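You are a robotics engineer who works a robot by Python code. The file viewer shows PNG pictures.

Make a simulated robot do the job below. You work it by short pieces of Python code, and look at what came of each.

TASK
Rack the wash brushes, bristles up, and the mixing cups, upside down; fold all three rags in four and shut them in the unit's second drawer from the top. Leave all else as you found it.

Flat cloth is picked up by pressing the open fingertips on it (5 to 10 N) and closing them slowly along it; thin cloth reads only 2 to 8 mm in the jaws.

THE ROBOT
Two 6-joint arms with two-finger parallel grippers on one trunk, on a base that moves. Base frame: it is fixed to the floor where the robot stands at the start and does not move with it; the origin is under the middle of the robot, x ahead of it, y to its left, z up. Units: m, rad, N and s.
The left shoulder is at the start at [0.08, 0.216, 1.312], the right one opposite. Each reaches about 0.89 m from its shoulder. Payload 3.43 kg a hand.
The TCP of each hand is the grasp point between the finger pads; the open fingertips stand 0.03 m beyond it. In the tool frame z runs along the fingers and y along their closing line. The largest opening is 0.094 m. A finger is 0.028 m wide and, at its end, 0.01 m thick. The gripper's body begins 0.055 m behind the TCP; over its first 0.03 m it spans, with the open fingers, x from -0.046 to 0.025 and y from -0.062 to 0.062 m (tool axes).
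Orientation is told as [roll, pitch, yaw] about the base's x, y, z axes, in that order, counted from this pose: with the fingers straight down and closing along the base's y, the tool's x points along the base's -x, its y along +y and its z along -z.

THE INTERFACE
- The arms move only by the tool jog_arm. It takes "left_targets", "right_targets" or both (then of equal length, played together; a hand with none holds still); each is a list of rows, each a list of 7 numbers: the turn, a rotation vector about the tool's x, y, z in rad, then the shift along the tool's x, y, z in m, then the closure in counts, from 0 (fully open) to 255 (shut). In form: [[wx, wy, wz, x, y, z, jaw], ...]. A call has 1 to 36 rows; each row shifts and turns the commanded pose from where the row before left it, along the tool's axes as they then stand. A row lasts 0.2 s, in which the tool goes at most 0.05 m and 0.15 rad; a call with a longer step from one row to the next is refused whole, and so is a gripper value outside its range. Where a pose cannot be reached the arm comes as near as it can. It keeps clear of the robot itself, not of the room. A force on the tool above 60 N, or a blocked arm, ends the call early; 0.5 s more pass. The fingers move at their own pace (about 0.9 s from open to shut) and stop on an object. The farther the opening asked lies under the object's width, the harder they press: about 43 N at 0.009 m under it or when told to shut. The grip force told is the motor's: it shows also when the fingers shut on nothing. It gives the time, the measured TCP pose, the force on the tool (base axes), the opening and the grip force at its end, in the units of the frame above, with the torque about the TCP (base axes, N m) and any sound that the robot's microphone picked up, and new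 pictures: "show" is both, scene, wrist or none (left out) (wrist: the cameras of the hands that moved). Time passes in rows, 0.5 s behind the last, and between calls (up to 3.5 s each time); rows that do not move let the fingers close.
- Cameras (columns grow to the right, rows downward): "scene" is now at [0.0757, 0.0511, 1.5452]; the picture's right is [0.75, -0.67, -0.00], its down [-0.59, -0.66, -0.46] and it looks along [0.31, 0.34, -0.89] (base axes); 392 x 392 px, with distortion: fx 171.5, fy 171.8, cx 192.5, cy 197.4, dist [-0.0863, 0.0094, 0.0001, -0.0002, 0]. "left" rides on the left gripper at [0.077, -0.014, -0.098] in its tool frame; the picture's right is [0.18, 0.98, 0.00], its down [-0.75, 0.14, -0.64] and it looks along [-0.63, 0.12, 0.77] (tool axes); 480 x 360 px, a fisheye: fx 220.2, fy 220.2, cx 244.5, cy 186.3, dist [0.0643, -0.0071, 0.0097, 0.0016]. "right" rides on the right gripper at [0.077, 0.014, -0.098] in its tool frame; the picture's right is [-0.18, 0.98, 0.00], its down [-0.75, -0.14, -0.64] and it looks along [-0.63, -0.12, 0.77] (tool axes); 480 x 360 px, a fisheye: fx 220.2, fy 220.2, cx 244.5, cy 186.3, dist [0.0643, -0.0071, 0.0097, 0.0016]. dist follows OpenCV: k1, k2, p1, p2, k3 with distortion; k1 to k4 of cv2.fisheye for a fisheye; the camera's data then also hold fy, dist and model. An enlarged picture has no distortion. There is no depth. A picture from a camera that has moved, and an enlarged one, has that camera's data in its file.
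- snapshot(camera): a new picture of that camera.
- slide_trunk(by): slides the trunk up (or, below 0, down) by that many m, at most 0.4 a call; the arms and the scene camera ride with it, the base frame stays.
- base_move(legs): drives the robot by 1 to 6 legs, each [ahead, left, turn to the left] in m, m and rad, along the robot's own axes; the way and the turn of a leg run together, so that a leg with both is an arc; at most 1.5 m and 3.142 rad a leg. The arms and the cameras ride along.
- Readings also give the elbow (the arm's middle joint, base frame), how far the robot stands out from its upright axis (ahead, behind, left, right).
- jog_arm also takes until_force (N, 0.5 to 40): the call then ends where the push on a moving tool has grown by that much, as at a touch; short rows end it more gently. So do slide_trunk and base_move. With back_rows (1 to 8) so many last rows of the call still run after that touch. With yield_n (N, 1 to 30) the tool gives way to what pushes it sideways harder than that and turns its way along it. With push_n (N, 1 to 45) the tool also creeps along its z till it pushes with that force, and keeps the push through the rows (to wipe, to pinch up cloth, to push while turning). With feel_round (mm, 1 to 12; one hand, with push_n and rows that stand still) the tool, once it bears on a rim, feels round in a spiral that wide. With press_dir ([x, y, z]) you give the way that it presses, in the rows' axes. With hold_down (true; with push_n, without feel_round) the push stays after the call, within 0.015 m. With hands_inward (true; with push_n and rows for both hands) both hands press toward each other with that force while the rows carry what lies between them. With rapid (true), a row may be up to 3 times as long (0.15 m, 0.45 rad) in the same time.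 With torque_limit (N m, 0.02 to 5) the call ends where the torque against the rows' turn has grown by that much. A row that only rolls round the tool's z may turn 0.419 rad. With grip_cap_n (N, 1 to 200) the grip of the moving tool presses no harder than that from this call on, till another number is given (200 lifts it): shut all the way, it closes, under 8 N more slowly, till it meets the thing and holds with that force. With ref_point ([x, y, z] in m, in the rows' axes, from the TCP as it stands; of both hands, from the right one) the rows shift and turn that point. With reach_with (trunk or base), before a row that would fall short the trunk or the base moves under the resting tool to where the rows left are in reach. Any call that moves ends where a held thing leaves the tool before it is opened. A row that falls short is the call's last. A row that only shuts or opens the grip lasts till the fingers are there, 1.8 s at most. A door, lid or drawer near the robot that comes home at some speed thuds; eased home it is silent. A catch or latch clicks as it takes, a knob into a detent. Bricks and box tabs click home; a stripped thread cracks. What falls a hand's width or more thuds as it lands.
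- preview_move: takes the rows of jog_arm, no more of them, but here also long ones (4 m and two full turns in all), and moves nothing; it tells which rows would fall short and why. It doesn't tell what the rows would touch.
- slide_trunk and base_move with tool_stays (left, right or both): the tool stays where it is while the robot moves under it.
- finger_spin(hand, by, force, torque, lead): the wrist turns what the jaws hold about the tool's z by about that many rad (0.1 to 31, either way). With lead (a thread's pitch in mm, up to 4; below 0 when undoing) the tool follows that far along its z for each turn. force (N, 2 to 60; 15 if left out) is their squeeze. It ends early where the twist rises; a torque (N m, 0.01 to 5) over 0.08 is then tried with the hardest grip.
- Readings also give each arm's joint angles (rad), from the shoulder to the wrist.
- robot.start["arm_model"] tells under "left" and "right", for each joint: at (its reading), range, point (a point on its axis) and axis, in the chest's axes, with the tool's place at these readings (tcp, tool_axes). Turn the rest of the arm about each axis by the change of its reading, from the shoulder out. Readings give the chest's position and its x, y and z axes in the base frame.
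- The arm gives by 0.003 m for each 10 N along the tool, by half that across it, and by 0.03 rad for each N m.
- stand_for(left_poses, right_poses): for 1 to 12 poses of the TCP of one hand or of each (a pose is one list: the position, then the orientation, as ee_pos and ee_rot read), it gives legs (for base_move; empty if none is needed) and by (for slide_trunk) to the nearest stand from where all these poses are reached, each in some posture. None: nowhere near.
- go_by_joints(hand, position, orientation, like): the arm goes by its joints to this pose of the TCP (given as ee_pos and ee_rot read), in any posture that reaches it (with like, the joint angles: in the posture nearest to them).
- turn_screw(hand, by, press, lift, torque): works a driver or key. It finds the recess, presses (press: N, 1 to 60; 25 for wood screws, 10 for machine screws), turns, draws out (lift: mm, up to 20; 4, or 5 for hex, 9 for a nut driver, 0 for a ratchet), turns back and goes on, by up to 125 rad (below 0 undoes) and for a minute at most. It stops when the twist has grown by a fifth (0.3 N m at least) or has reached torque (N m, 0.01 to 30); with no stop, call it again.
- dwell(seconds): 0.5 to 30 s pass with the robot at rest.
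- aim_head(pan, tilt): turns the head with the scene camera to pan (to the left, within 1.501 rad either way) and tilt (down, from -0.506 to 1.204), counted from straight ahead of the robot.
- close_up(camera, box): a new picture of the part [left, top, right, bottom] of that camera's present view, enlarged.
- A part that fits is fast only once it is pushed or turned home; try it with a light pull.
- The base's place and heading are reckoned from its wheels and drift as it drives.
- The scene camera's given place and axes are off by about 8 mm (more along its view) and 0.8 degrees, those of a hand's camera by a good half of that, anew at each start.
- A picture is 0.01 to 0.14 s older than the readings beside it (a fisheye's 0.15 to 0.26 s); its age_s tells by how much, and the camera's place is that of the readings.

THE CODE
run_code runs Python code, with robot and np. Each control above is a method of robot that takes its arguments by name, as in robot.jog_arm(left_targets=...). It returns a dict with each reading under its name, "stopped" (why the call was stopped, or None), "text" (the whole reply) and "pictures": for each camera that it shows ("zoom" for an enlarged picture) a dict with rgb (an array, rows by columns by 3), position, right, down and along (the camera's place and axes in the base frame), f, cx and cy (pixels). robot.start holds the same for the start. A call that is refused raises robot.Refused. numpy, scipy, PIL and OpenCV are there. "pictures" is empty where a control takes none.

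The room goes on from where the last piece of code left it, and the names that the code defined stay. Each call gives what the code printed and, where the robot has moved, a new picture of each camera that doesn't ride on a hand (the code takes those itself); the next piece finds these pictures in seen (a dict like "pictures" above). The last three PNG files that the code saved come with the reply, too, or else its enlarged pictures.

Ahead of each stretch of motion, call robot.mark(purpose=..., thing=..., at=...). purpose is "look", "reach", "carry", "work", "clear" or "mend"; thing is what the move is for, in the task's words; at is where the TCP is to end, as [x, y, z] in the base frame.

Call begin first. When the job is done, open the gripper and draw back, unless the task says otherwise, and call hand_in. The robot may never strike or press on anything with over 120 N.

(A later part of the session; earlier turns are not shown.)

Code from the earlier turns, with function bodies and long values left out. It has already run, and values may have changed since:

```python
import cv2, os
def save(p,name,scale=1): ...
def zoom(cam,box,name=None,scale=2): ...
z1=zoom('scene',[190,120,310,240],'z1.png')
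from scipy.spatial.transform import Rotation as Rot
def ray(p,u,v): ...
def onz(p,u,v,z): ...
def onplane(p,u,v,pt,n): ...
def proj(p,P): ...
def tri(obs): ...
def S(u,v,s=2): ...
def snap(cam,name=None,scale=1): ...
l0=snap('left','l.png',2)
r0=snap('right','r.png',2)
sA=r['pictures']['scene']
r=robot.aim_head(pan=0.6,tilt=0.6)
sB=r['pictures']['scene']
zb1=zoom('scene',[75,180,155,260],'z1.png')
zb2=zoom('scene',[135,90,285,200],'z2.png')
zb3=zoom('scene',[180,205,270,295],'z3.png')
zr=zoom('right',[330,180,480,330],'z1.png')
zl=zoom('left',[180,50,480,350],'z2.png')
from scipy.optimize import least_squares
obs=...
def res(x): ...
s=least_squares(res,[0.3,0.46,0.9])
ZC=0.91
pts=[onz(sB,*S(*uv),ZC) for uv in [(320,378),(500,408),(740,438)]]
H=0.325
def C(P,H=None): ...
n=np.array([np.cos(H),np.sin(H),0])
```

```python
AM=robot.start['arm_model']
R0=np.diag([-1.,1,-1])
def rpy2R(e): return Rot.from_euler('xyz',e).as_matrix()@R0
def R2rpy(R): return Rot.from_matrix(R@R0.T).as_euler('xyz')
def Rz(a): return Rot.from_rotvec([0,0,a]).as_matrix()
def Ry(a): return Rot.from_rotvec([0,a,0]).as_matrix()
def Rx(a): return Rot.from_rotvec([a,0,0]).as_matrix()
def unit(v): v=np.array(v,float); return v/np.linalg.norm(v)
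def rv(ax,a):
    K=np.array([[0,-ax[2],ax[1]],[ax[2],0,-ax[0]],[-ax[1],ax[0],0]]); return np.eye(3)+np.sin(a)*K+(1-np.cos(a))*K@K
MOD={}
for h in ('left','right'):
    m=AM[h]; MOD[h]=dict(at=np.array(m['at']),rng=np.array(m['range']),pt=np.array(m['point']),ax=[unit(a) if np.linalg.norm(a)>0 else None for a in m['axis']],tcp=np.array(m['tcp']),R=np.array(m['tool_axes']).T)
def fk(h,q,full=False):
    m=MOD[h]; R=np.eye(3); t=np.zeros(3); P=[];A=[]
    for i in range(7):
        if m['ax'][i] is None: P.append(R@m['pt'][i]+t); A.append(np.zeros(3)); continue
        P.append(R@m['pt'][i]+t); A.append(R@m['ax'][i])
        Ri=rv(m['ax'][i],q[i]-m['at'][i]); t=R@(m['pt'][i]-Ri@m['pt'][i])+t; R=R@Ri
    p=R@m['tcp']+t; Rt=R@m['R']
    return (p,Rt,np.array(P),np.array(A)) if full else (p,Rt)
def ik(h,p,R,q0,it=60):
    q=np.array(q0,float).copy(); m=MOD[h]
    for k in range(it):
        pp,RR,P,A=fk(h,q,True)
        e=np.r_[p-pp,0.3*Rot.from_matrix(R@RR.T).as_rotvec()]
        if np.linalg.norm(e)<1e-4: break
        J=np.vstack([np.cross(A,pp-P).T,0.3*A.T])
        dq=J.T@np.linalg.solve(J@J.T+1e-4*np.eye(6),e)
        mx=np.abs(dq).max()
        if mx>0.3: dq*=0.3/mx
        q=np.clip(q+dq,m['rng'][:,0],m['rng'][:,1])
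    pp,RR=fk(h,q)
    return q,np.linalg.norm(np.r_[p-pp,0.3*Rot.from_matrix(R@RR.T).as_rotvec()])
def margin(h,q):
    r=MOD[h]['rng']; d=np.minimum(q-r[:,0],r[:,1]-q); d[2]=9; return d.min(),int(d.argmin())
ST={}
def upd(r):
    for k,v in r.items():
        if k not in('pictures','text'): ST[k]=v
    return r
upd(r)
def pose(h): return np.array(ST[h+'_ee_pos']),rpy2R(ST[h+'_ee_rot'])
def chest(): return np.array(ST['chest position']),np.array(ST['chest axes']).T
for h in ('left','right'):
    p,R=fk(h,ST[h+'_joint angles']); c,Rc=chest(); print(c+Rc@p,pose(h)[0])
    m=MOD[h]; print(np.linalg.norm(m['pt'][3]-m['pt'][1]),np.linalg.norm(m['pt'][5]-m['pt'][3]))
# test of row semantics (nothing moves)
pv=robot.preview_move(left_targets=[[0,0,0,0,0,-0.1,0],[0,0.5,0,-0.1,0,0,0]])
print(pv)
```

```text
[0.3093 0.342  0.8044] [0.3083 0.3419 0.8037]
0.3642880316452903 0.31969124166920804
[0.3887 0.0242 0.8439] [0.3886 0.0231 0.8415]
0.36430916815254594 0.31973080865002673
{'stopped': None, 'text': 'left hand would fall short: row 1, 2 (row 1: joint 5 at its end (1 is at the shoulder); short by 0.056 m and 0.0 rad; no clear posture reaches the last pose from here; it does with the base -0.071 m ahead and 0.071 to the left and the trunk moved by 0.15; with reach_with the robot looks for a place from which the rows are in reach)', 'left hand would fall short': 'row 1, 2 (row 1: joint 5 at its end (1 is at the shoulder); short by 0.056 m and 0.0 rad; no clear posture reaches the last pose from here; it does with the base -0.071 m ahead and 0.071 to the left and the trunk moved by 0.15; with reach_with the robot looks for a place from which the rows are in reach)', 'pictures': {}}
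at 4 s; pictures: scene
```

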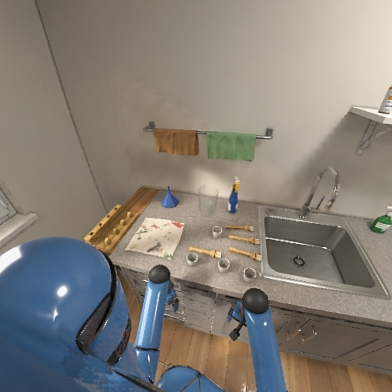

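```python
from scipy.spatial.transform import Slerp
from scipy.ndimage import gaussian_filter1d
def W(P): return Rz(H)@np.array(P,float)          # counter frame -> base frame
def WR(R): return Rz(H)@R
def cpose(h):
    p,R=pose(h); return Rz(-H)@p, Rz(-H)@R
def frame(z,x):
    z=unit(z); x=np.array(x,float); x=unit(x-z*np.dot(x,z)); return np.stack([x,np.cross(z,x),z],1)
def down(yaw=0,tilt=0): return Rz(yaw)@Ry(-tilt)@R0     # tilt: fingers lean forward (camera behind)
def jw(w): return float(np.clip(255*(1-w/0.094),0,255))
JAW={'left':0.,'right':0.}
def dense(start,wps,v,w,rnd):
    P=[start[0]];Q=[Rot.from_matrix(start[1]).as_quat()];J=[start[2]]
    p0,Ra,j0=start
    for wp in wps:
        p1=p0 if wp[0] is None else np.array(wp[0],float); Rb=Ra if wp[1] is None else wp[1]; j1=j0 if len(wp)<3 or wp[2] is None else wp[2]
        sp=wp[3] if len(wp)>3 else 1.0
        ang=np.linalg.norm(Rot.from_matrix(Ra.T@Rb).as_rotvec())
        c=max(np.linalg.norm(p1-p0)/v,ang/w,0.05)/sp
        n=max(2,int(np.ceil(c*20))); sl=Slerp([0,1],Rot.from_matrix([Ra,Rb]))
        ts=np.arange(1,n+1)/n
        for t,q in zip(ts,sl(ts).as_quat()):
            if np.dot(q,Q[-1])<0: q=-q
            P.append(p0+(p1-p0)*t); Q.append(q); J.append(j0+(j1-j0)*t)
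        p0,Ra,j0=p1,Rb,j1
    X=np.c_[np.array(P),np.array(Q)]
    if rnd>0 and len(wps)>1:
        k=min(len(X)-1,int(rnd*20*4)); Xe=np.r_[2*X[0]-X[k:0:-1],X,2*X[-1]-X[-2:-k-2:-1]]
        X=gaussian_filter1d(Xe,rnd*20,axis=0,mode='nearest',truncate=3.0)[k:k+len(X)]
        X[0]=np.r_[P[0],Q[0]]; X[-1]=np.r_[P[-1],Q[-1]]
    return X,np.array(J)
def ease(N,e=1.5):
    t=(np.arange(N)+0.5); s=np.minimum(1,np.minimum(t,N-t)/e+0.1); c=np.cumsum(s); return c/c[-1]
def sample(X,J,N,e=1.5):
    u=ease(N,e)*(len(X)-1); idx=np.arange(len(X))
    Y=np.stack([np.interp(u,idx,X[:,i]) for i in range(7)],1)
    return [(Y[i,:3],Rot.from_quat(Y[i,3:]).as_matrix(),float(np.interp(u[i],idx,J))) for i in range(N)]
def torows(start,seq):
    rows=[];p,R=start[0],start[1]
    for p1,R1,j in seq:
        rows.append([*Rot.from_matrix(R.T@R1).as_rotvec(),*(R.T@(p1-p)),int(round(j))]); p,R=p1,R1
    return [[float(x) for x in r[:6]]+[r[6]] for r in rows]
def plan(left=None,right=None,v=0.045,w=0.14,rnd=0.8,starts=None,minrows=1):
    D={}; S0={}
    for h,wps in (('left',left),('right',right)):
        if wps:
            S0[h]=starts[h] if starts and h in starts else (*cpose(h),JAW[h]); D[h]=dense(S0[h],wps,v,w,rnd)
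    N=max(minrows,max(int(np.ceil((len(X)-1)/20+1.2)) for X,J in D.values()))
    while True:
        seq={h:sample(*D[h],N) for h in D}; rows={h:torows(S0[h],seq[h]) for h in D}
        if all(np.linalg.norm(r[:3])<0.149 and np.linalg.norm(r[3:6])<0.0495 for h in rows for r in rows[h]): break
        N+=1
    return seq,rows
def check(seq,ch=None,q0=None,verbose=True):
    out={}
    for h in seq:
        if ch is None: c,Rc=chest(); c=Rz(-H)@c; Rc=Rz(-H)@Rc
        else: c,Rc=np.array(ch,float),np.eye(3)
        q=np.array(q0[h] if q0 else ST[h+'_joint angles']); worst=(9,0,0); emax=0; dqm=0; zel=9
        for i,(p,R,j) in enumerate(seq[h]):
            qn,e=ik(h,Rc.T@(p-c),Rc.T@R,q); dqm=max(dqm,np.abs(qn-q).max()); q=qn; emax=max(emax,e); m,k=margin(h,q)
            if m<worst[0]: worst=(round(float(m),3),k+1,i)
            zel=min(zel,(c+Rc@fk(h,q,True)[2][3])[2])
        if verbose: print(h,'rows',len(seq[h]),'err %.4f'%emax,'margin(j,row)',worst,'maxdq %.2f'%dqm,'elbow z %.2f'%zel,'q',np.round(q,2))
        out[h]=(q,emax,worst)
    return out
def brief(r):
    s=f"t={r['t']} stopped={r['stopped']}"
    for h in ('left','right'):
        p,R=cpose(h); s+=f"\n {h}: C{np.round(p,4)} z{np.round(R[:,2],3)} y{np.round(R[:,1],3)} F{np.round(Rz(-H)@np.array(r[h+'_contact_force']),1)} w={r[h+'_width']} g={r[h+'_gripper_force']}"
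    s+=f"\n chest C{np.round(C(r['chest position']),4)}"
    known=('t','stopped','text','pictures','robot x, y, heading','stands out','chest position','chest axes','head pan, tilt','trunk travel left (down, up)')
    for k,v in r.items():
        if k not in known and not any(k==h+'_'+x for h in('left','right') for x in('ee_pos','ee_rot','contact_force','torque','width','gripper_force','joint angles','elbow')): s+=f"\n {k}: {v}"
    print(s)
def run(rows,quiet=False,**kw):
    N=len(next(iter(rows.values())))
    nch=int(np.ceil(N/36)); step=int(np.ceil(N/nch))
    for i in range(0,N,step):
        a={h+'_targets':rows[h][i:i+step] for h in rows}
        r=upd(robot.jog_arm(**a,**kw))
        for h in rows: JAW[h]=rows[h][i:i+step][-1][6]
        if r['stopped']: break
    if not quiet: brief(r)
    return r
def move(left=None,right=None,v=0.045,w=0.14,rnd=0.8,dry=False,hold=0,minrows=1,force=False,quiet=False,**kw):
    seq,rows=plan(left,right,v,w,rnd,minrows=minrows); ck=check(seq,verbose=not quiet)
    for h in rows: rows[h]+= [[0,0,0,0,0,0,rows[h][-1][6]] for _ in range(hold)]
    if dry:
        if len(next(iter(rows.values())))<=36: print(robot.preview_move(**{h+'_targets':rows[h] for h in rows})['text'])
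        return seq
    if not force and any(ck[h][1]>0.006 for h in ck): raise RuntimeError('out of reach in model')
    return run(rows,quiet=quiet,**kw)
def mark(purpose,thing,p): robot.mark(purpose=purpose,thing=thing,at=[round(float(x),3) for x in W(p)])
d=np.radians
ch=[0.16,0.30,1.47]
Rpick=frame([0,0,-1],[0,-1,0]); Rho=frame([0,1,0],[0,0,1]); Rmid=frame([0,0.707,-0.707],[-1,0,0])
for pk,tl in (((0.637,0.13,0.94),0),((0.84,-0.02,0.94),d(6))):
    Rp=Ry(-tl)@Rpick
    q,e=ik('right',np.array(pk)-ch,Rp,[0,0.5,0,1.3,0,-1.5,-1.4]); print(q,e)
    seq,rows=plan(right=[(np.array(pk)+[0,0,0.07],Rp),((0.66,0.2,1.04),Rmid),((0.62,0.36,1.03),Rho)],starts={'right':(np.array(pk),Rp,0)})
    check(seq,ch,{'right':q})
for p in ((0.62,0.38,1.10),(0.55,0.38,1.20),(0.54,0.66,1.10),(0.54,0.66,1.04),(0.75,0.66,1.10),(0.75,0.66,1.04)):
    print(p,ik('left',np.array(p)-ch,down(0,d(30)),[0,0.3,0,1.8,0,-1.5,0]))
```

```text
[-0.1145  0.1234  0.      1.657   0.     -1.7804 -1.4561] 8.869461506141048e-05
right rows 28 err 0.0289 margin(j,row) (0.0, 6, 2) maxdq 0.13 elbow z 1.11 q [-0.18  0.11  0.    1.3   1.6  -1.39  1.42]
[ 0.1784  0.7898  0.      0.5871  0.0193 -1.2739 -1.7538] 5.623371962481491e-05
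right rows 28 err 0.0000 margin(j,row) (0.038, 6, 10) maxdq 0.17 elbow z 1.11 q [-0.18  0.11  0.    1.3   1.6  -1.39  1.42]
(0.62, 0.38, 1.1) (array([-0.4542,  0.0025,  0.    ,  2.2434, -0.2252, -1.7625,  0.3564]), np.float64(1.931197825824789e-06))
(0.55, 0.38, 1.2) (array([-0.5823,  0.0931,  0.    ,  2.5656, -0.3455, -2.0071,  0.3102]), np.float64(0.06427032933428234))
(0.54, 0.66, 1.1) (array([ 0.6311, -0.1719,  0.    ,  2.4217,  0.3081, -1.8028, -0.4913]), np.float64(1.0276442194885687e-06))
(0.54, 0.66, 1.04) (array([ 0.6311, -0.2572,  0.    ,  2.2857,  0.2996, -1.5915, -0.5579]), np.float64(2.850617048215779e-07))
(0.75, 0.66, 1.1) (array([ 0.3405,  0.3095,  0.    ,  1.8346,  0.1683, -1.6448, -0.2852]), np.float64(4.7837986517817345e-06))
(0.75, 0.66, 1.04) (array([ 0.3405,  0.2499,  0.    ,  1.7198,  0.1687, -1.4728, -0.3144]), np.float64(6.380829495781942e-06))
at 4 s; pictures: none, as the robot has not moved
```

```python
H=0.33
robot.mark(purpose='reach',thing='wash brushes',at=[0.39,0.02,1.02])
r=upd(robot.slide_trunk(by=0.18)); brief(r)
pl=C([0.42,0.24,1.13]); Rl=Rz(-H)@down(0,d(35))
p0,_=cpose('left')
r=move(left=[(p0+[0,0,0.07],Rz(-H)@down(0,d(18))),(pl,Rl)])
x,y,th=ST['robot x, y, heading']
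tgt=W([0.16,0.30,0])[:2]-[x,y]; dth=H-th
loc=(Rz(-(th+dth/2))@np.r_[tgt,0])[:2]/(np.sin(dth/2)/(dth/2))
print(loc,dth)
robot.mark(purpose='reach',thing='wash brushes',at=[float(v) for v in W([0.55,0.32,1.02])])
r=upd(robot.base_move(legs=[[float(loc[0]),float(loc[1]),float(dth)]])); brief(r); print(r['robot x, y, heading'],r['stands out'])
r=upd(robot.aim_head(pan=0.0,tilt=0.75)); s1=r['pictures']['scene']; save(s1,'s.png',2)
```

```text
t=6.5 stopped=None
 left: C[0.4029 0.2224 0.9819] z[-0.    -0.001 -1.   ] y[ 0.326  0.945 -0.001] F[ 0.4 -0.3 -0.6] w=0.0941 g=0.1
 right: C[ 0.3747 -0.1048  1.0218] z[-0.001  0.    -1.   ] y[0.325 0.946 0.   ] F[ 0.4 -0.3 -0.1] w=0.094 g=0.1
 chest C[ 0.001  -0.0005  1.4922]
left rows 8 err 0.0000 margin(j,row) (0.09, 4, 6) maxdq 0.13 elbow z 1.13 q [ 0.11 -0.24  0.    2.47  0.06 -1.63 -0.09]
t=7.5 stopped=None
 left: C[0.405  0.2211 1.0181] z[ 0.141 -0.048 -0.989] y[0.327 0.945 0.001] F[-0.5 -0.2  0.2] w=0.0941 g=0.1
 right: C[ 0.3765 -0.1028  1.0225] z[-0.001  0.    -1.   ] y[0.325 0.946 0.   ] F[-0.4 -0.4  0.6] w=0.094 g=0.0
 chest C[ 0.0012 -0.0004  1.4922]
 left hand out of reach, approached as far as the arm can: row 2 (row 2: the arm would meet the robot's body; short by 0.004 m and 0.017 rad)
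 left joints allow a turn about the tool's z of: [2.443, 0.0]
[0.1097 0.3261] 0.326
t=9.9 stopped=None
 left: C[0.4769 0.633  1.019 ] z[ 0.153 -0.001 -0.988] y[0.015 1.    0.001] F[ 0.9 -0.2 -0.2] w=0.0941 g=0.1
 right: C[0.5488 0.3148 1.0225] z[-0.001  0.003 -1.   ] y[0.014 1.    0.003] F[ 0.7 -1.4 -0.1] w=0.094 g=0.1
 chest C[0.1596 0.2952 1.4914]
[0.0529, 0.3359, 0.319] [0.442, 0.41, 0.4, 0.38]
at 11 s; pictures: scene, s.png
```

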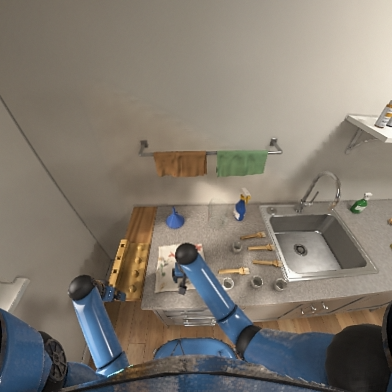

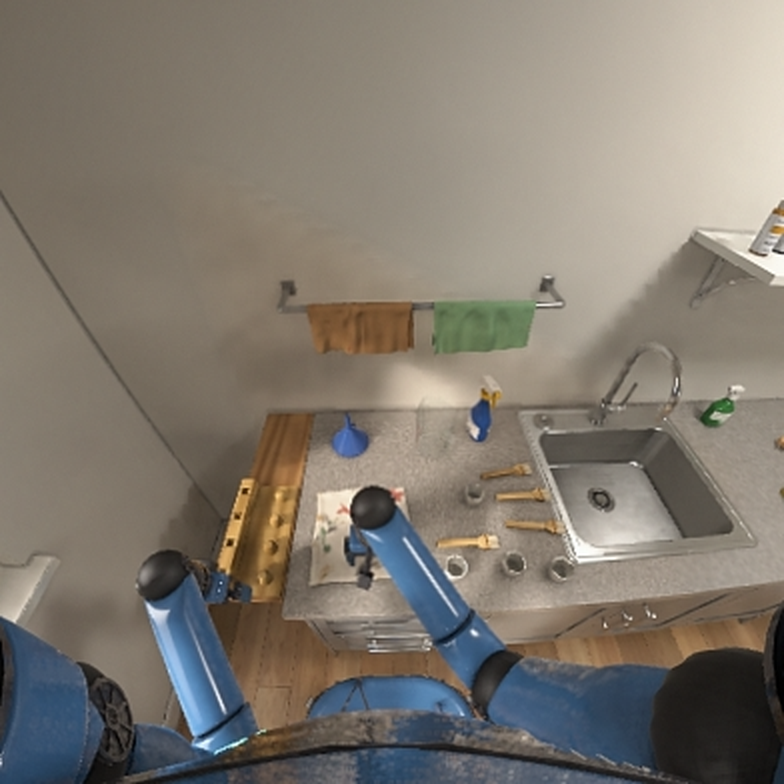

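```python
l1=snap('left','l.png',2); r1=snap('right','r.png',2)
zs_rack=zoom('scene',[90,230,170,310],'z1.png')
zs_br=zoom('scene',[210,220,295,305])
```

```text
at 11 s; pictures: l.png, r.png, z1.png
```

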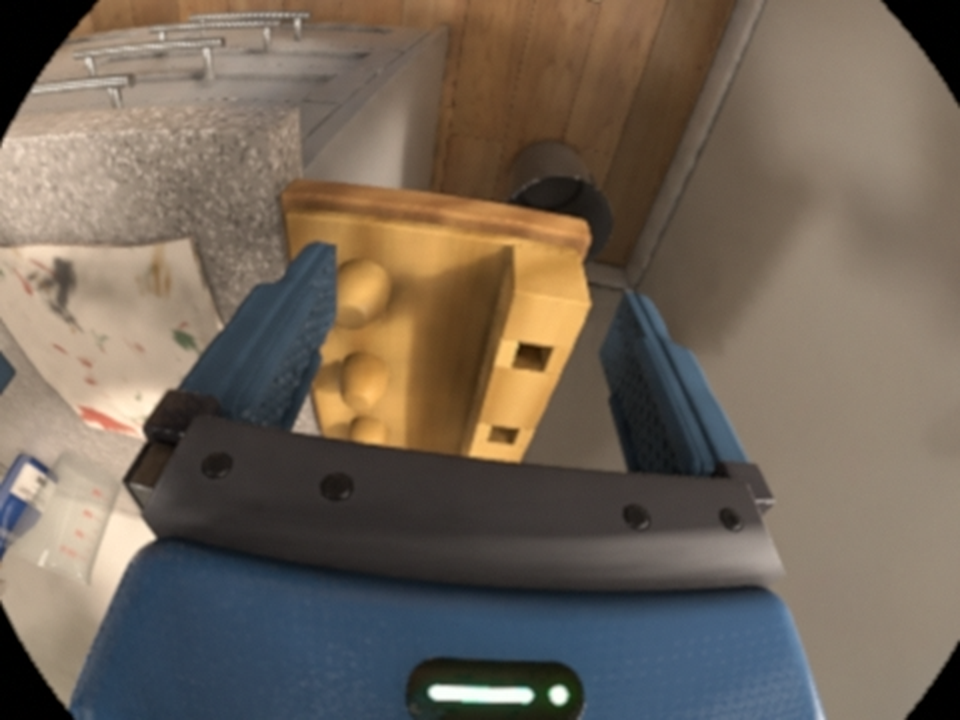

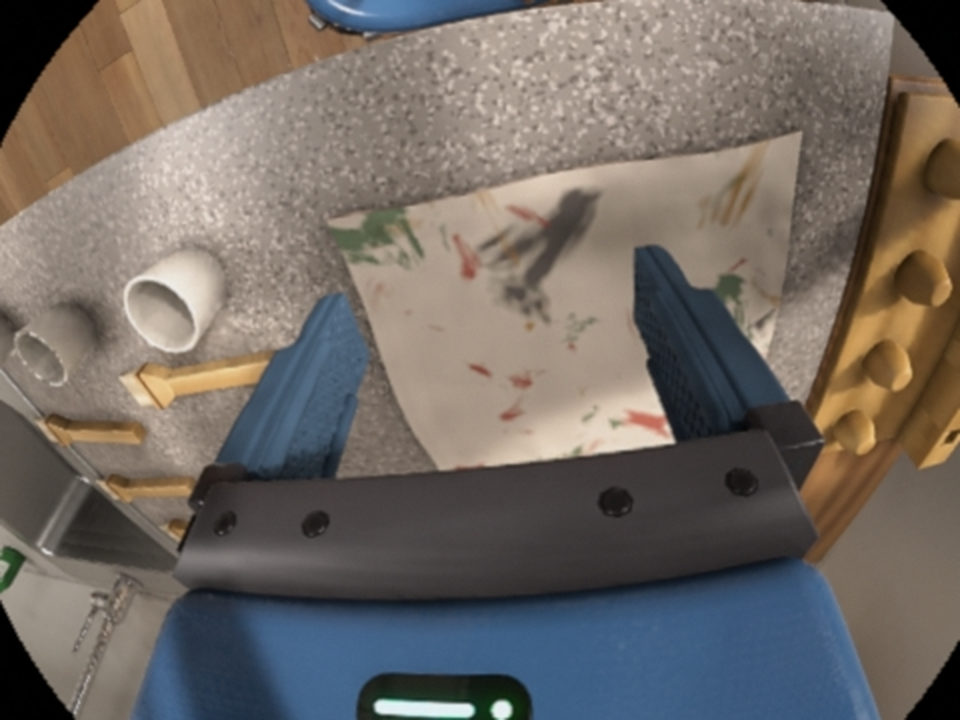

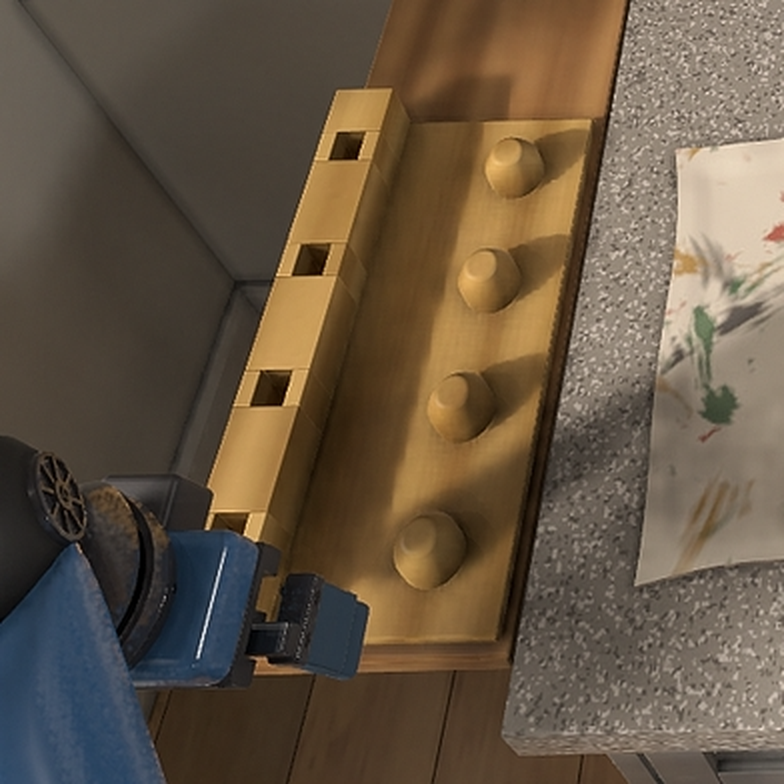

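```python
def cam2C(p):
    q=dict(p); M=Rz(-H)
    for k in ('position','right','down','along'): q[k]=M@np.array(p[k],float)
    return q
CAL={c:np.zeros(6) for c in('scene','left','right')}
def cor(p,cam,x=None):
    x=CAL[cam] if x is None else x
    q=cam2C(p); A=np.stack([q['right'],q['down'],q['along']],1)
    U,_,Vt=np.linalg.svd(A); A=U@Vt
    q['position']=q['position']+A@x[:3]; A=A@Rot.from_rotvec(x[3:]).as_matrix()
    q['right'],q['down'],q['along']=A[:,0],A[:,1],A[:,2]; return q
def ortho(q,xr,yr,z,res=0.001):
    xs=np.arange(xr[1],xr[0],-res); ys=np.arange(yr[1],yr[0],-res)
    X,Y=np.meshgrid(xs,ys,indexing='ij'); P=np.stack([X.ravel(),Y.ravel(),np.full(X.size,z)],1)
    uv=proj(q,P).astype(np.float32); uv[((P-q['position'])@q['along'])<0.01]=-10
    return cv2.remap(q['rgb'],uv[:,0].reshape(X.shape),uv[:,1].reshape(X.shape),cv2.INTER_CUBIC)
def grid(im,xr,yr,res,step=0.05):
    im=np.ascontiguousarray(im).copy()
    for x in np.arange(np.ceil(xr[0]/step)*step,xr[1],step):
        v=int(round((xr[1]-x)/res)); cv2.line(im,(0,v),(12,v),(255,255,0),1); cv2.putText(im,'%.2f'%x,(14,v+4),0,0.4,(255,255,0),1)
        for y in np.arange(np.ceil(yr[0]/step)*step,yr[1],step):
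            cv2.drawMarker(im,(int(round((yr[1]-y)/res)),v),(0,255,255),cv2.MARKER_CROSS,5,1)
    for y in np.arange(np.ceil(yr[0]/step)*step,yr[1],step):
        u=int(round((yr[1]-y)/res)); cv2.line(im,(u,0),(u,12),(255,255,0),1); cv2.putText(im,'%.2f'%y,(u-14,26),0,0.4,(255,255,0),1)
    return im
zs_rag=zoom('scene',[140,235,220,315])
zr_a=zoom('right',[120,0,300,180]); zr_b=zoom('right',[290,0,470,180]); zr_c=zoom('right',[20,60,200,240])
zl_a=zoom('left',[10,30,190,210]); zl_b=zoom('left',[130,70,310,250],'z2.png')
xr=(0.45,0.85); yr=(0.1,0.72)
ims=[grid(ortho(cor(p,c),xr,yr,ZC,0.001),xr,yr,0.001) for p,c in((zs_rag,'scene'),(r1,'right'),(l1,'left'),(zs_rack,'scene'))]
save(np.vstack([np.hstack(ims[:2]),np.hstack(ims[2:])]),'o.png')
save(zs_br,'z1.png',2)
```

```text
at 11 s; pictures: z2.png, o.png, z1.png
```

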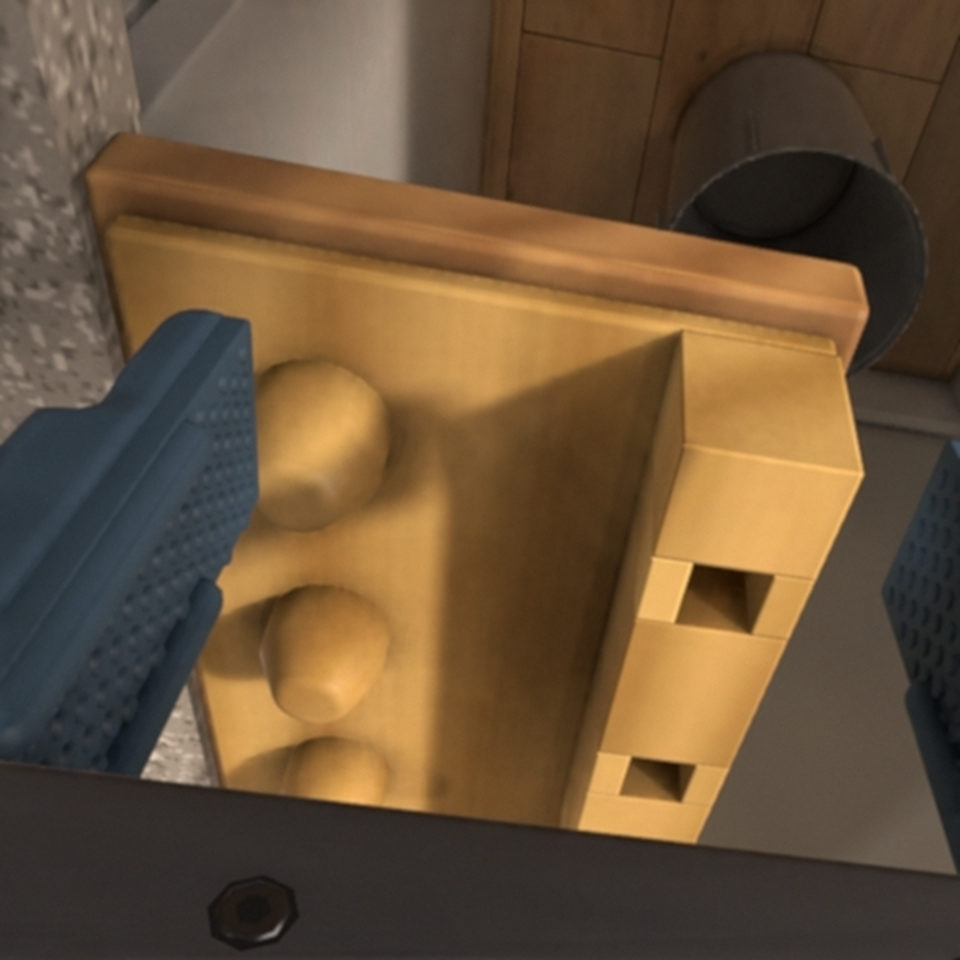

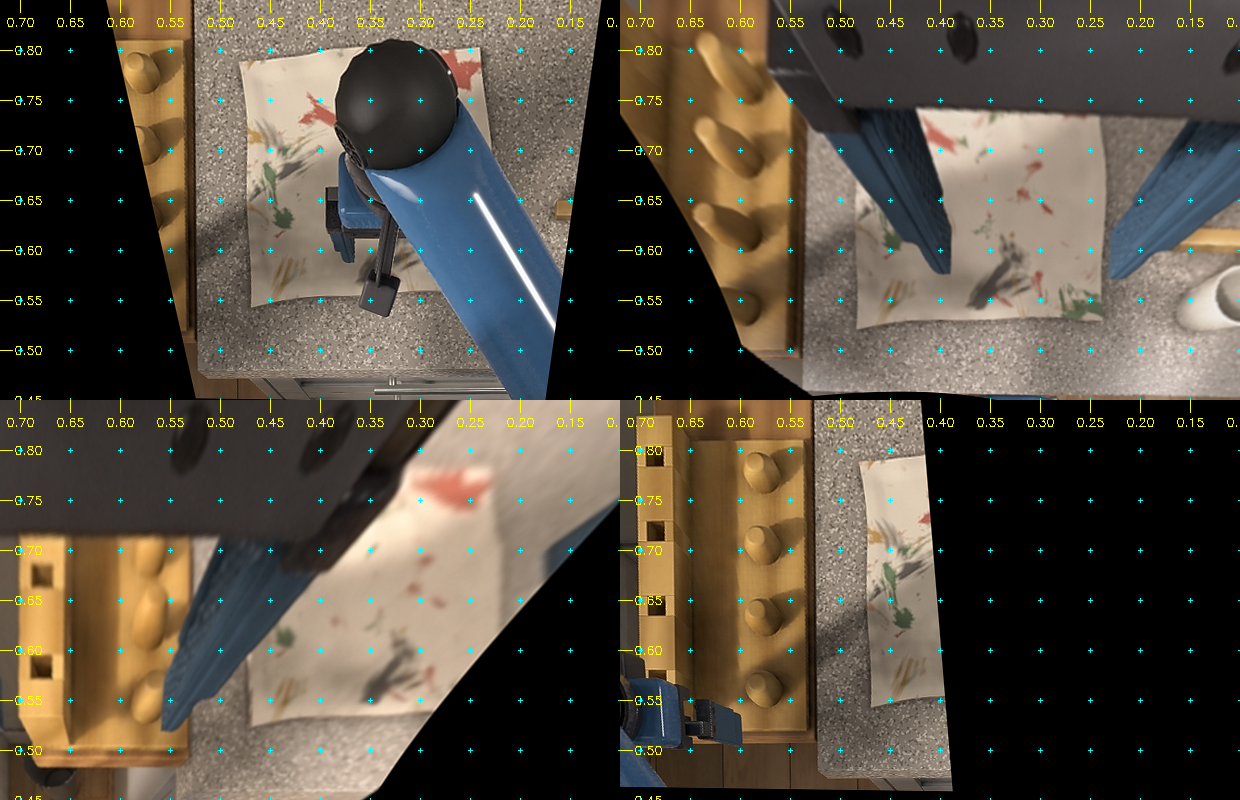

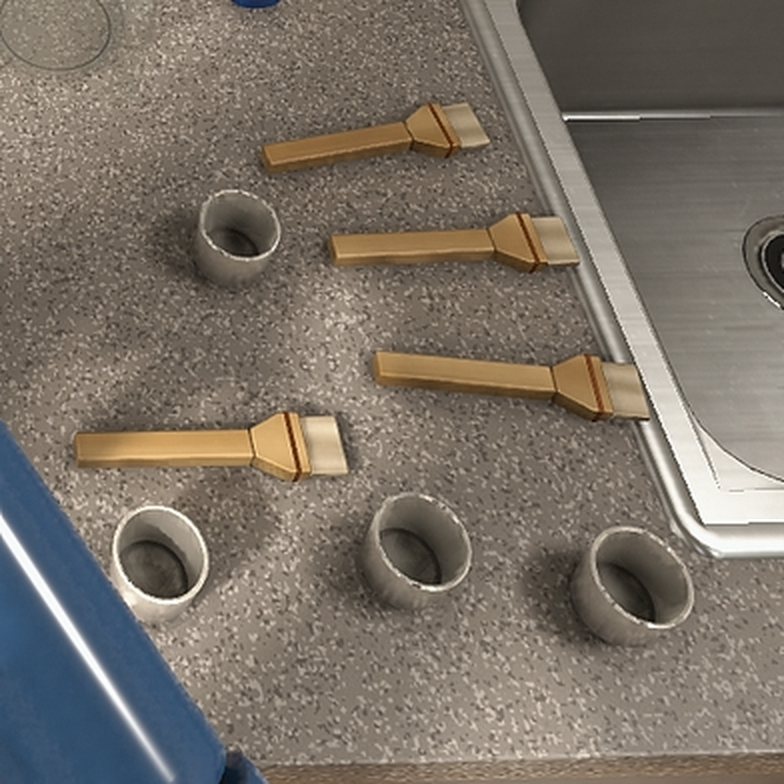

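```python
def pv(left=None,right=None,**kw):
    a={}
    for h,wps in (('left',left),('right',right)):
        if wps: a[h+'_targets']=torows(cpose(h),[(np.array(w[0],float),w[1],w[2] if len(w)>2 and w[2] is not None else JAW[h]) for w in wps])
    t=robot.preview_move(**a)['text']; print(t); return t
for tl in (20,25,30,35):
  for yaw in (0,):
    Rl=down(d(yaw),d(tl)); print(tl,yaw)
    pv(left=[((0.56,0.63,1.06),down(0,d(15))),((0.66,0.63,1.11),Rl),((0.62,0.45,1.14),Rl),((0.66,0.37,1.10),Rl),((0.75,0.655,1.11),Rl),((0.75,0.655,1.04),Rl),((0.60,0.655,1.11),Rl),((0.60,0.655,1.04),Rl),((0.53,0.655,1.10),Rl),((0.53,0.655,1.04),Rl)])
```

```text
20 0
left hand would fall short: row 4 (row 4: the arm would meet the other arm; short by 0.021 m and 0.0 rad; another posture of the arm reaches the last pose; with reach_with the robot looks for a place from which the rows are in reach)
25 0
left hand would fall short: row 4 (row 4: the arm would meet the other arm; short by 0.032 m and 0.0 rad; another posture of the arm reaches the last pose; with reach_with the robot looks for a place from which the rows are in reach)
30 0
left hand would fall short: row 4, 10 (row 4: the arm would meet the other arm; short by 0.041 m and 0.0 rad; the last pose is in reach with the trunk moved by -0.05 m; with reach_with the robot looks for a place from which the rows are in reach)
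35 0
left hand would fall short: row 4, 9, 10 (row 4: the arm would meet the other arm; short by 0.046 m and 0.0 rad; the last pose is in reach with the trunk moved by -0.1 m; with reach_with the robot looks for a place from which the rows are in reach)
at 11 s; pictures: scene
```

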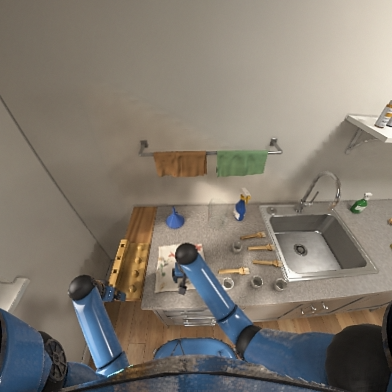

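```python
def move(left=None,right=None,v=0.045,w=0.14,rnd=0.8,dry=False,hold=0,minrows=1,force=False,quiet=False,**kw):
    seq,rows=plan(left,right,v,w,rnd,minrows=minrows); ck=check(seq,verbose=not quiet)
    for h in rows: rows[h]+= [[0,0,0,0,0,0,rows[h][-1][6]] for _ in range(hold)]
    t=robot.preview_move(**{h+'_targets':rows[h][:36] for h in rows})['text']
    if dry or 'short' in t: print(t)
    if dry: return seq
    if not force and ('short' in t or any(ck[h][1]>0.008 for h in ck)): raise RuntimeError('out of reach')
    r=run(rows,quiet=quiet,**kw)
    if not force and (('out of reach' in r['text']) or (r['stopped'] and 'until_force' not in kw)):
        if quiet: brief(r)
        raise RuntimeError('move ended short: %s'%r['stopped'])
    return r
RL=down(0,d(25)); Rpick=frame([0,0,-1],[0,-1,0])
mark('reach','wash brush',(0.625,0.12,1.01))
r=move(right=[((0.625,0.12,1.01),Rpick,jw(0.05))],left=[((0.55,0.62,1.08),down(0,d(18))),((0.63,0.46,1.15),RL,jw(0.06))])
r2=snap('right','r.png',2); l2=snap('left','l.png',2)
```

```text
left rows 13 err 0.0000 margin(j,row) (0.063, 6, 12) maxdq 0.08 elbow z 1.13 q [-0.17  0.06  0.    2.32 -0.08 -1.94  0.13]
right rows 13 err 0.0001 margin(j,row) (0.035, 6, 0) maxdq 0.18 elbow z 1.13 q [-0.11  0.12  0.    1.82 -0.   -1.93 -1.48]
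t=14.8 stopped=None
 left: C[0.6308 0.4614 1.1487] z[ 0.423  0.001 -0.906] y[0.001 1.    0.001] F[ 0.  -0.2 -1.1] w=0.065 g=0.1
 right: C[0.6237 0.1217 1.0101] z[-0.004  0.004 -1.   ] y[-1.    -0.004  0.004] F[-0.1  1.2  0.3] w=0.0551 g=0.1
 chest C[0.1607 0.3001 1.492 ]
 left joints allow a turn about the tool's z of: [3.142, -2.793]
 right joints allow a turn about the tool's z of: [4.363, -1.396]
at 15 s; pictures: scene, r.png, l.png
```

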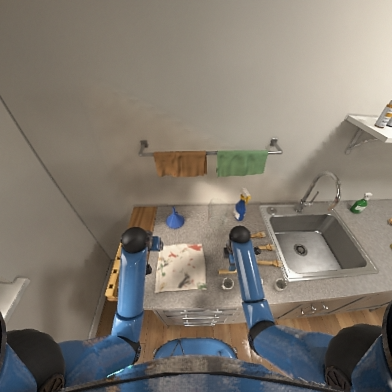

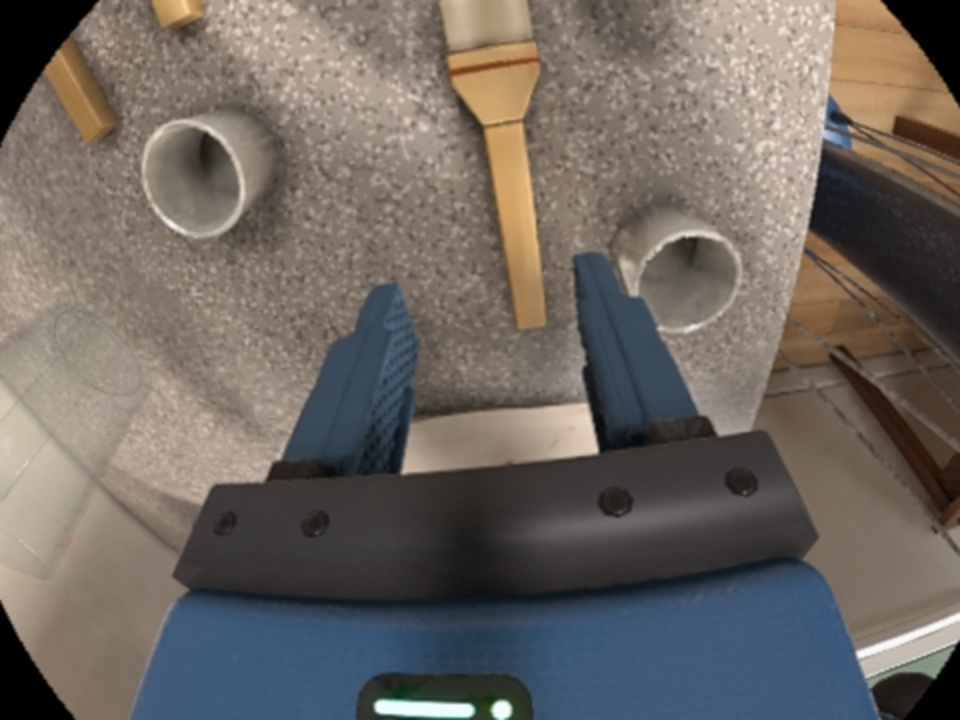

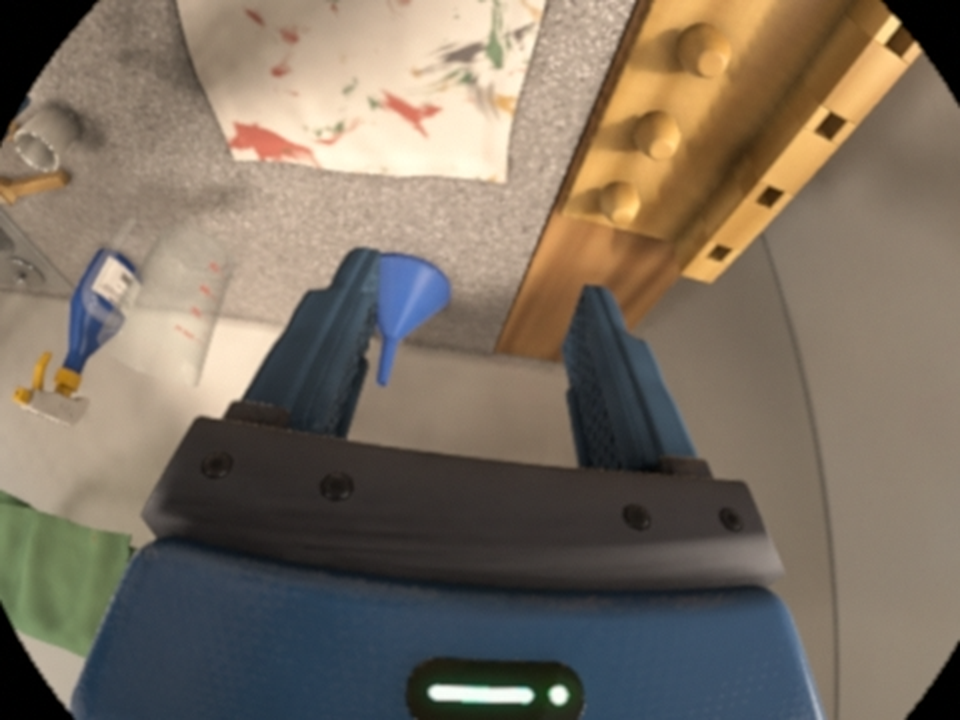

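```python
zr2_a=zoom('right',[120,0,300,180]); zr2_b=zoom('right',[240,0,420,180]); zr2_c=zoom('right',[20,20,200,200])
zl2_a=zoom('left',[220,0,400,180]); zl2_b=zoom('left',[30,0,210,180]); zl2_c=zoom('left',[300,0,470,170])
zs2_a=zoom('scene',[150,235,230,315]); zs2_b=zoom('scene',[150,195,230,275])
def hp(im,s1=1.0,s2=5):
    g=cv2.cvtColor(im,cv2.COLOR_RGB2GRAY).astype(np.float32); g=np.log(g+20)
    return cv2.GaussianBlur(g,(0,0),s1)-cv2.GaussianBlur(g,(0,0),s2)
def match(A,B,xr=(0.44,1.0),yr=(-0.14,0.54),res=0.0007,T=20,Sr=45,thr=0.55,z=None):
    z=ZC if z is None else z
    qa,qb=cor(*A),cor(*B); ia,ib=ortho(qa,xr,yr,z,res),ortho(qb,xr,yr,z,res)
    ma=cv2.erode((ia.sum(2)>30).astype(np.uint8),np.ones((2*T+9,2*T+9),np.uint8)); mb=cv2.erode((ib.sum(2)>30).astype(np.uint8),np.ones((2*T+9,2*T+9),np.uint8))
    ga,gb=hp(ia,1.3),hp(ib,1.3); out=[]
    gbp=cv2.copyMakeBorder(gb,Sr,Sr,Sr,Sr,cv2.BORDER_CONSTANT,value=0)
    for i in range(T,ga.shape[0]-T-1,T+8):
        for j in range(T,ga.shape[1]-T-1,T+8):
            if not(ma[i,j] and mb[i,j]): continue
            t=ga[i-T:i+T+1,j-T:j+T+1]; pc=ia[i-T:i+T+1,j-T:j+T+1].astype(float)
            rb=(pc[...,0]+5)/(pc[...,2]+5)
            if t.std()<0.012 or rb.max()>1.7 or rb.min()<0.85: continue
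            gx,gy=np.gradient(t); ev=np.linalg.eigvalsh(np.cov(np.stack([gx.ravel(),gy.ravel()])))
            if ev[0]/ev[1]<0.2 or np.mean(t**4)/np.mean(t**2)**2>4.5: continue
            m=cv2.matchTemplate(gbp[i-T:i+T+1+2*Sr,j-T:j+T+1+2*Sr],t,cv2.TM_CCOEFF_NORMED)
            a,b=np.unravel_index(m.argmax(),m.shape); mx=m[a,b]
            if mx<thr or min(a,b)<1 or max(a,b)>2*Sr-1: continue
            m2=m.copy(); m2[max(0,a-5):a+6,max(0,b-5):b+6]=0
            if m2.max()>0.8*mx: continue
            da=0.5*(m[a-1,b]-m[a+1,b])/(m[a-1,b]-2*mx+m[a+1,b]); db=0.5*(m[a,b-1]-m[a,b+1])/(m[a,b-1]-2*mx+m[a,b+1])
            Pa=np.array([xr[1]-i*res,yr[1]-j*res,z]); Pb=np.array([xr[1]-(i+a+da-Sr)*res,yr[1]-(j+b+db-Sr)*res,z])
            def loc(q,P):
                v=P-q['position']; return unit([v@q['right'],v@q['down'],v@q['along']])
            out.append((loc(qa,Pa),loc(qb,Pb),Pb-Pa,Pa))
    return out
V={'r1':(r1,'right'),'r1a':(zr_a,'right'),'r1b':(zr_b,'right'),'r1c':(zr_c,'right'),'r2':(r2,'right'),'r2a':(zr2_a,'right'),'r2b':(zr2_b,'right'),'r2c':(zr2_c,'right'),'l1a':(zl_a,'left'),'l2a':(zl2_a,'left'),'l2b':(zl2_b,'left'),'s1':(zs_rag,'scene'),'s2':(zs_br,'scene'),'s3':(zs2_a,'scene'),'s4':(zs2_b,'scene')}
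pairs=[('r1a','r2b'),('r1c','r2b'),('r1c','r2a'),('r1a','s3'),('r1b','s3'),('r1c','s2'),('r2a','s2'),('r2b','s2'),('r2c','s2'),('r2b','s3'),('l1a','s3'),('l1a','r1b'),('l1a','r1a'),('l2a','s4'),('l2b','s4'),('l2b','r2c'),('l2a','r1b'),('l2b','s2')]
MM={}
for a,b in pairs:
    m=match(V[a],V[b]); MM[a,b]=m
    print(a,b,len(m), np.median([x[2] for x in m],0)*1000 if m else '')
```

```text
r1a r2b 0 
r1c r2b 14 [ 0.2161 -6.4465  0.    ]
r1c r2a 3 [ 5.861  -9.6928  0.    ]
r1a s3 38 [ 26.4525 -10.6403   0.    ]
r1b s3 19 [ 23.1023 -11.2892   0.    ]
r1c s2 7 [ 30.2912 -13.1357   0.    ]
r2a s2 25 [30.2144 -4.7309  0.    ]
r2b s2 18 [29.8101 -6.8542  0.    ]
r2c s2 28 [30.2215 -4.5249  0.    ]
r2b s3 3 [28.0929 -8.3516  0.    ]
l1a s3 37 [21.2289 -4.1264  0.    ]
l1a r1b 28 [-1.4634  7.5312  0.    ]
l1a r1a 16 [-2.7552  6.6809  0.    ]
l2a s4 26 [25.6191  3.3508  0.    ]
l2b s4 112 [28.1746  0.5284  0.    ]
l2b r2c 80 [-2.1043  2.1559  0.    ]
l2a r1b 4 [1.0275 9.2928 0.    ]
l2b s2 56 [29.2903 -1.1475  0.    ]
at 15 s; pictures: 049_zoom.png, 050_zoom.png, 051_zoom.png
```

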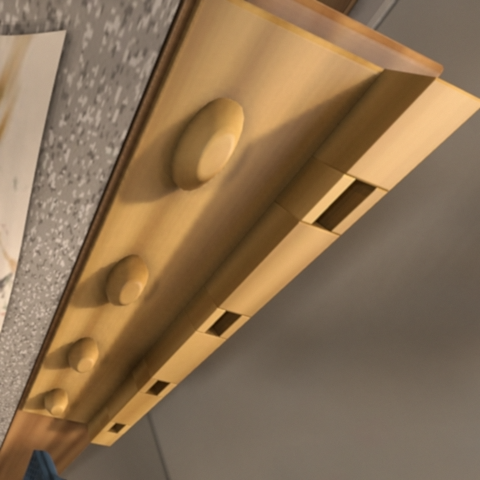

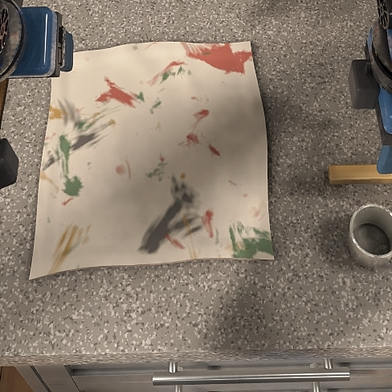

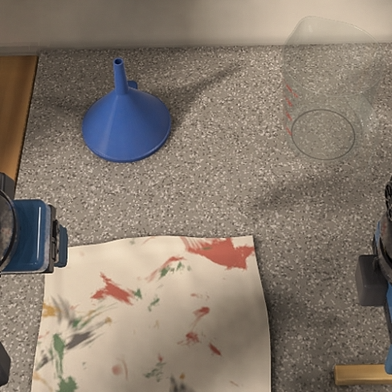

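```python
cams=['scene','left','right']
TOUCH=[]
def ba(MM,extra=None,show=True):
    global ZC
    keys=[k for k in MM if len(MM[k])]; names=sorted({n for k in keys for n in k})
    data={k:(np.array([m[0] for m in MM[k]]),np.array([m[1] for m in MM[k]])) for k in keys}
    def bp(q,L,z):
        D=L@np.stack([q['right'],q['down'],q['along']]); t=(z-q['position'][2])/D[:,2]; return q['position'][:2]+D[:,:2]*t[:,None]
    def res(x):
        X={c:x[6*i:6*i+6] for i,c in enumerate(cams)}; z=x[18]; out=[]
        Q={n:cor(V[n][0],V[n][1],X[V[n][1]]) for n in names}
        for k in keys:
            e=bp(Q[k[0]],data[k][0],z)-bp(Q[k[1]],data[k][1],z)
            out.append(e.ravel()/0.0007/max(1,len(e)/15)**0.5)
        out.append(X['scene']/[.005,.005,.008,.009,.009,.009])
        for c in('left','right'): out.append(X[c]/[.003,.003,.004,.005,.005,.005])
        for t in TOUCH: out.append([(z-t)/0.0005])
        if extra: out.append(extra(X,z))
        return np.concatenate(out)
    x0=np.r_[np.concatenate([CAL[c] for c in cams]),ZC]
    s=least_squares(res,x0,loss='soft_l1',f_scale=2,x_scale=0.005)
    for i,c in enumerate(cams): CAL[c]=s.x[6*i:6*i+6]
    ZC=float(s.x[18]); sd=np.sqrt(np.diag(np.linalg.inv(s.jac.T@s.jac)))
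    if show:
        for i,c in enumerate(cams): print(c,CAL[c]*1000,sd[6*i:6*i+6]*1000)
        print('ZC',ZC,sd[18])
        Q={n:cor(*V[n]) for n in names}
        for k in keys:
            e=bp(Q[k[0]],data[k][0],ZC)-bp(Q[k[1]],data[k][1],ZC); print(k,len(e),np.median(e,0)*1000,np.median(np.abs(e),0)*1000)
ba(MM,show=False)
for a,b in pairs: MM[a,b]=match(V[a],V[b],Sr=15,thr=0.5)
ba(MM)
```

```text
scene [  5.7914   2.7514  -7.4067 -14.5768  -3.1637  25.934 ] [1.6918 1.9131 1.0834 1.239  2.0485 1.8557]
left [ 0.217   7.3143 -1.233  -1.2825  4.1113  9.3124] [0.5479 2.3818 0.7411 1.0512 2.267  1.2199]
right [ 1.2799  4.907  -0.0808 -6.262  -8.3324 -8.1688] [0.4827 1.7815 1.6444 0.8189 1.5126 1.77  ]
ZC 0.9157743388114331 0.0026009708185980762
('r1c', 'r2b') 23 [0.2053 0.3074] [0.2308 0.3074]
('r1c', 'r2a') 3 [-0.5548  0.0254] [0.5548 0.0291]
('r1a', 's3') 37 [0.0192 0.0913] [0.0589 0.1853]
('r1b', 's3') 23 [-0.0386 -0.182 ] [0.0638 0.3105]
('r1c', 's2') 52 [-0.2254  0.014 ] [0.2421 0.2095]
('r2a', 's2') 32 [0.0596 0.2298] [0.0758 0.2298]
('r2b', 's2') 22 [-0.1839 -0.1155] [0.1839 0.1349]
('r2c', 's2') 102 [0.181  0.0897] [0.193 0.217]
('r2b', 's3') 3 [-0.377   0.4138] [0.377  0.4138]
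('l1a', 's3') 41 [-0.3361  0.6902] [0.4965 1.4515]
('l1a', 'r1b') 30 [-0.4434  0.6992] [0.4995 0.7977]
('l1a', 'r1a') 14 [ 0.9188 -3.2753] [0.9408 3.2753]
('l2a', 's4') 34 [ 0.0591 -0.1102] [0.093  0.1284]
('l2b', 's4') 140 [ 0.0648 -0.2333] [0.2381 0.3445]
('l2b', 'r2c') 80 [ 0.0407 -0.322 ] [0.3757 0.4571]
('l2a', 'r1b') 4 [-0.1127  0.8985] [0.2072 0.94  ]
('l2b', 's2') 89 [ 0.0937 -0.058 ] [0.2557 0.3692]
at 15 s; pictures: none, as the robot has not moved
```

```python
xr=(0.48,0.88); yr=(-0.18,0.22)
ims=[grid(ortho(cor(p,c),xr,yr,ZC+0.012,0.0005),xr,yr,0.0005) for p,c in((zs_br,'scene'),(r2,'right'))]
save(np.hstack(ims),'o.png')
zr2_d=zoom('right',[170,0,340,170],'z1.png')
save(zr_c,'z2.png',2)
```

```text
at 15 s; pictures: o.png, z1.png, z2.png
```

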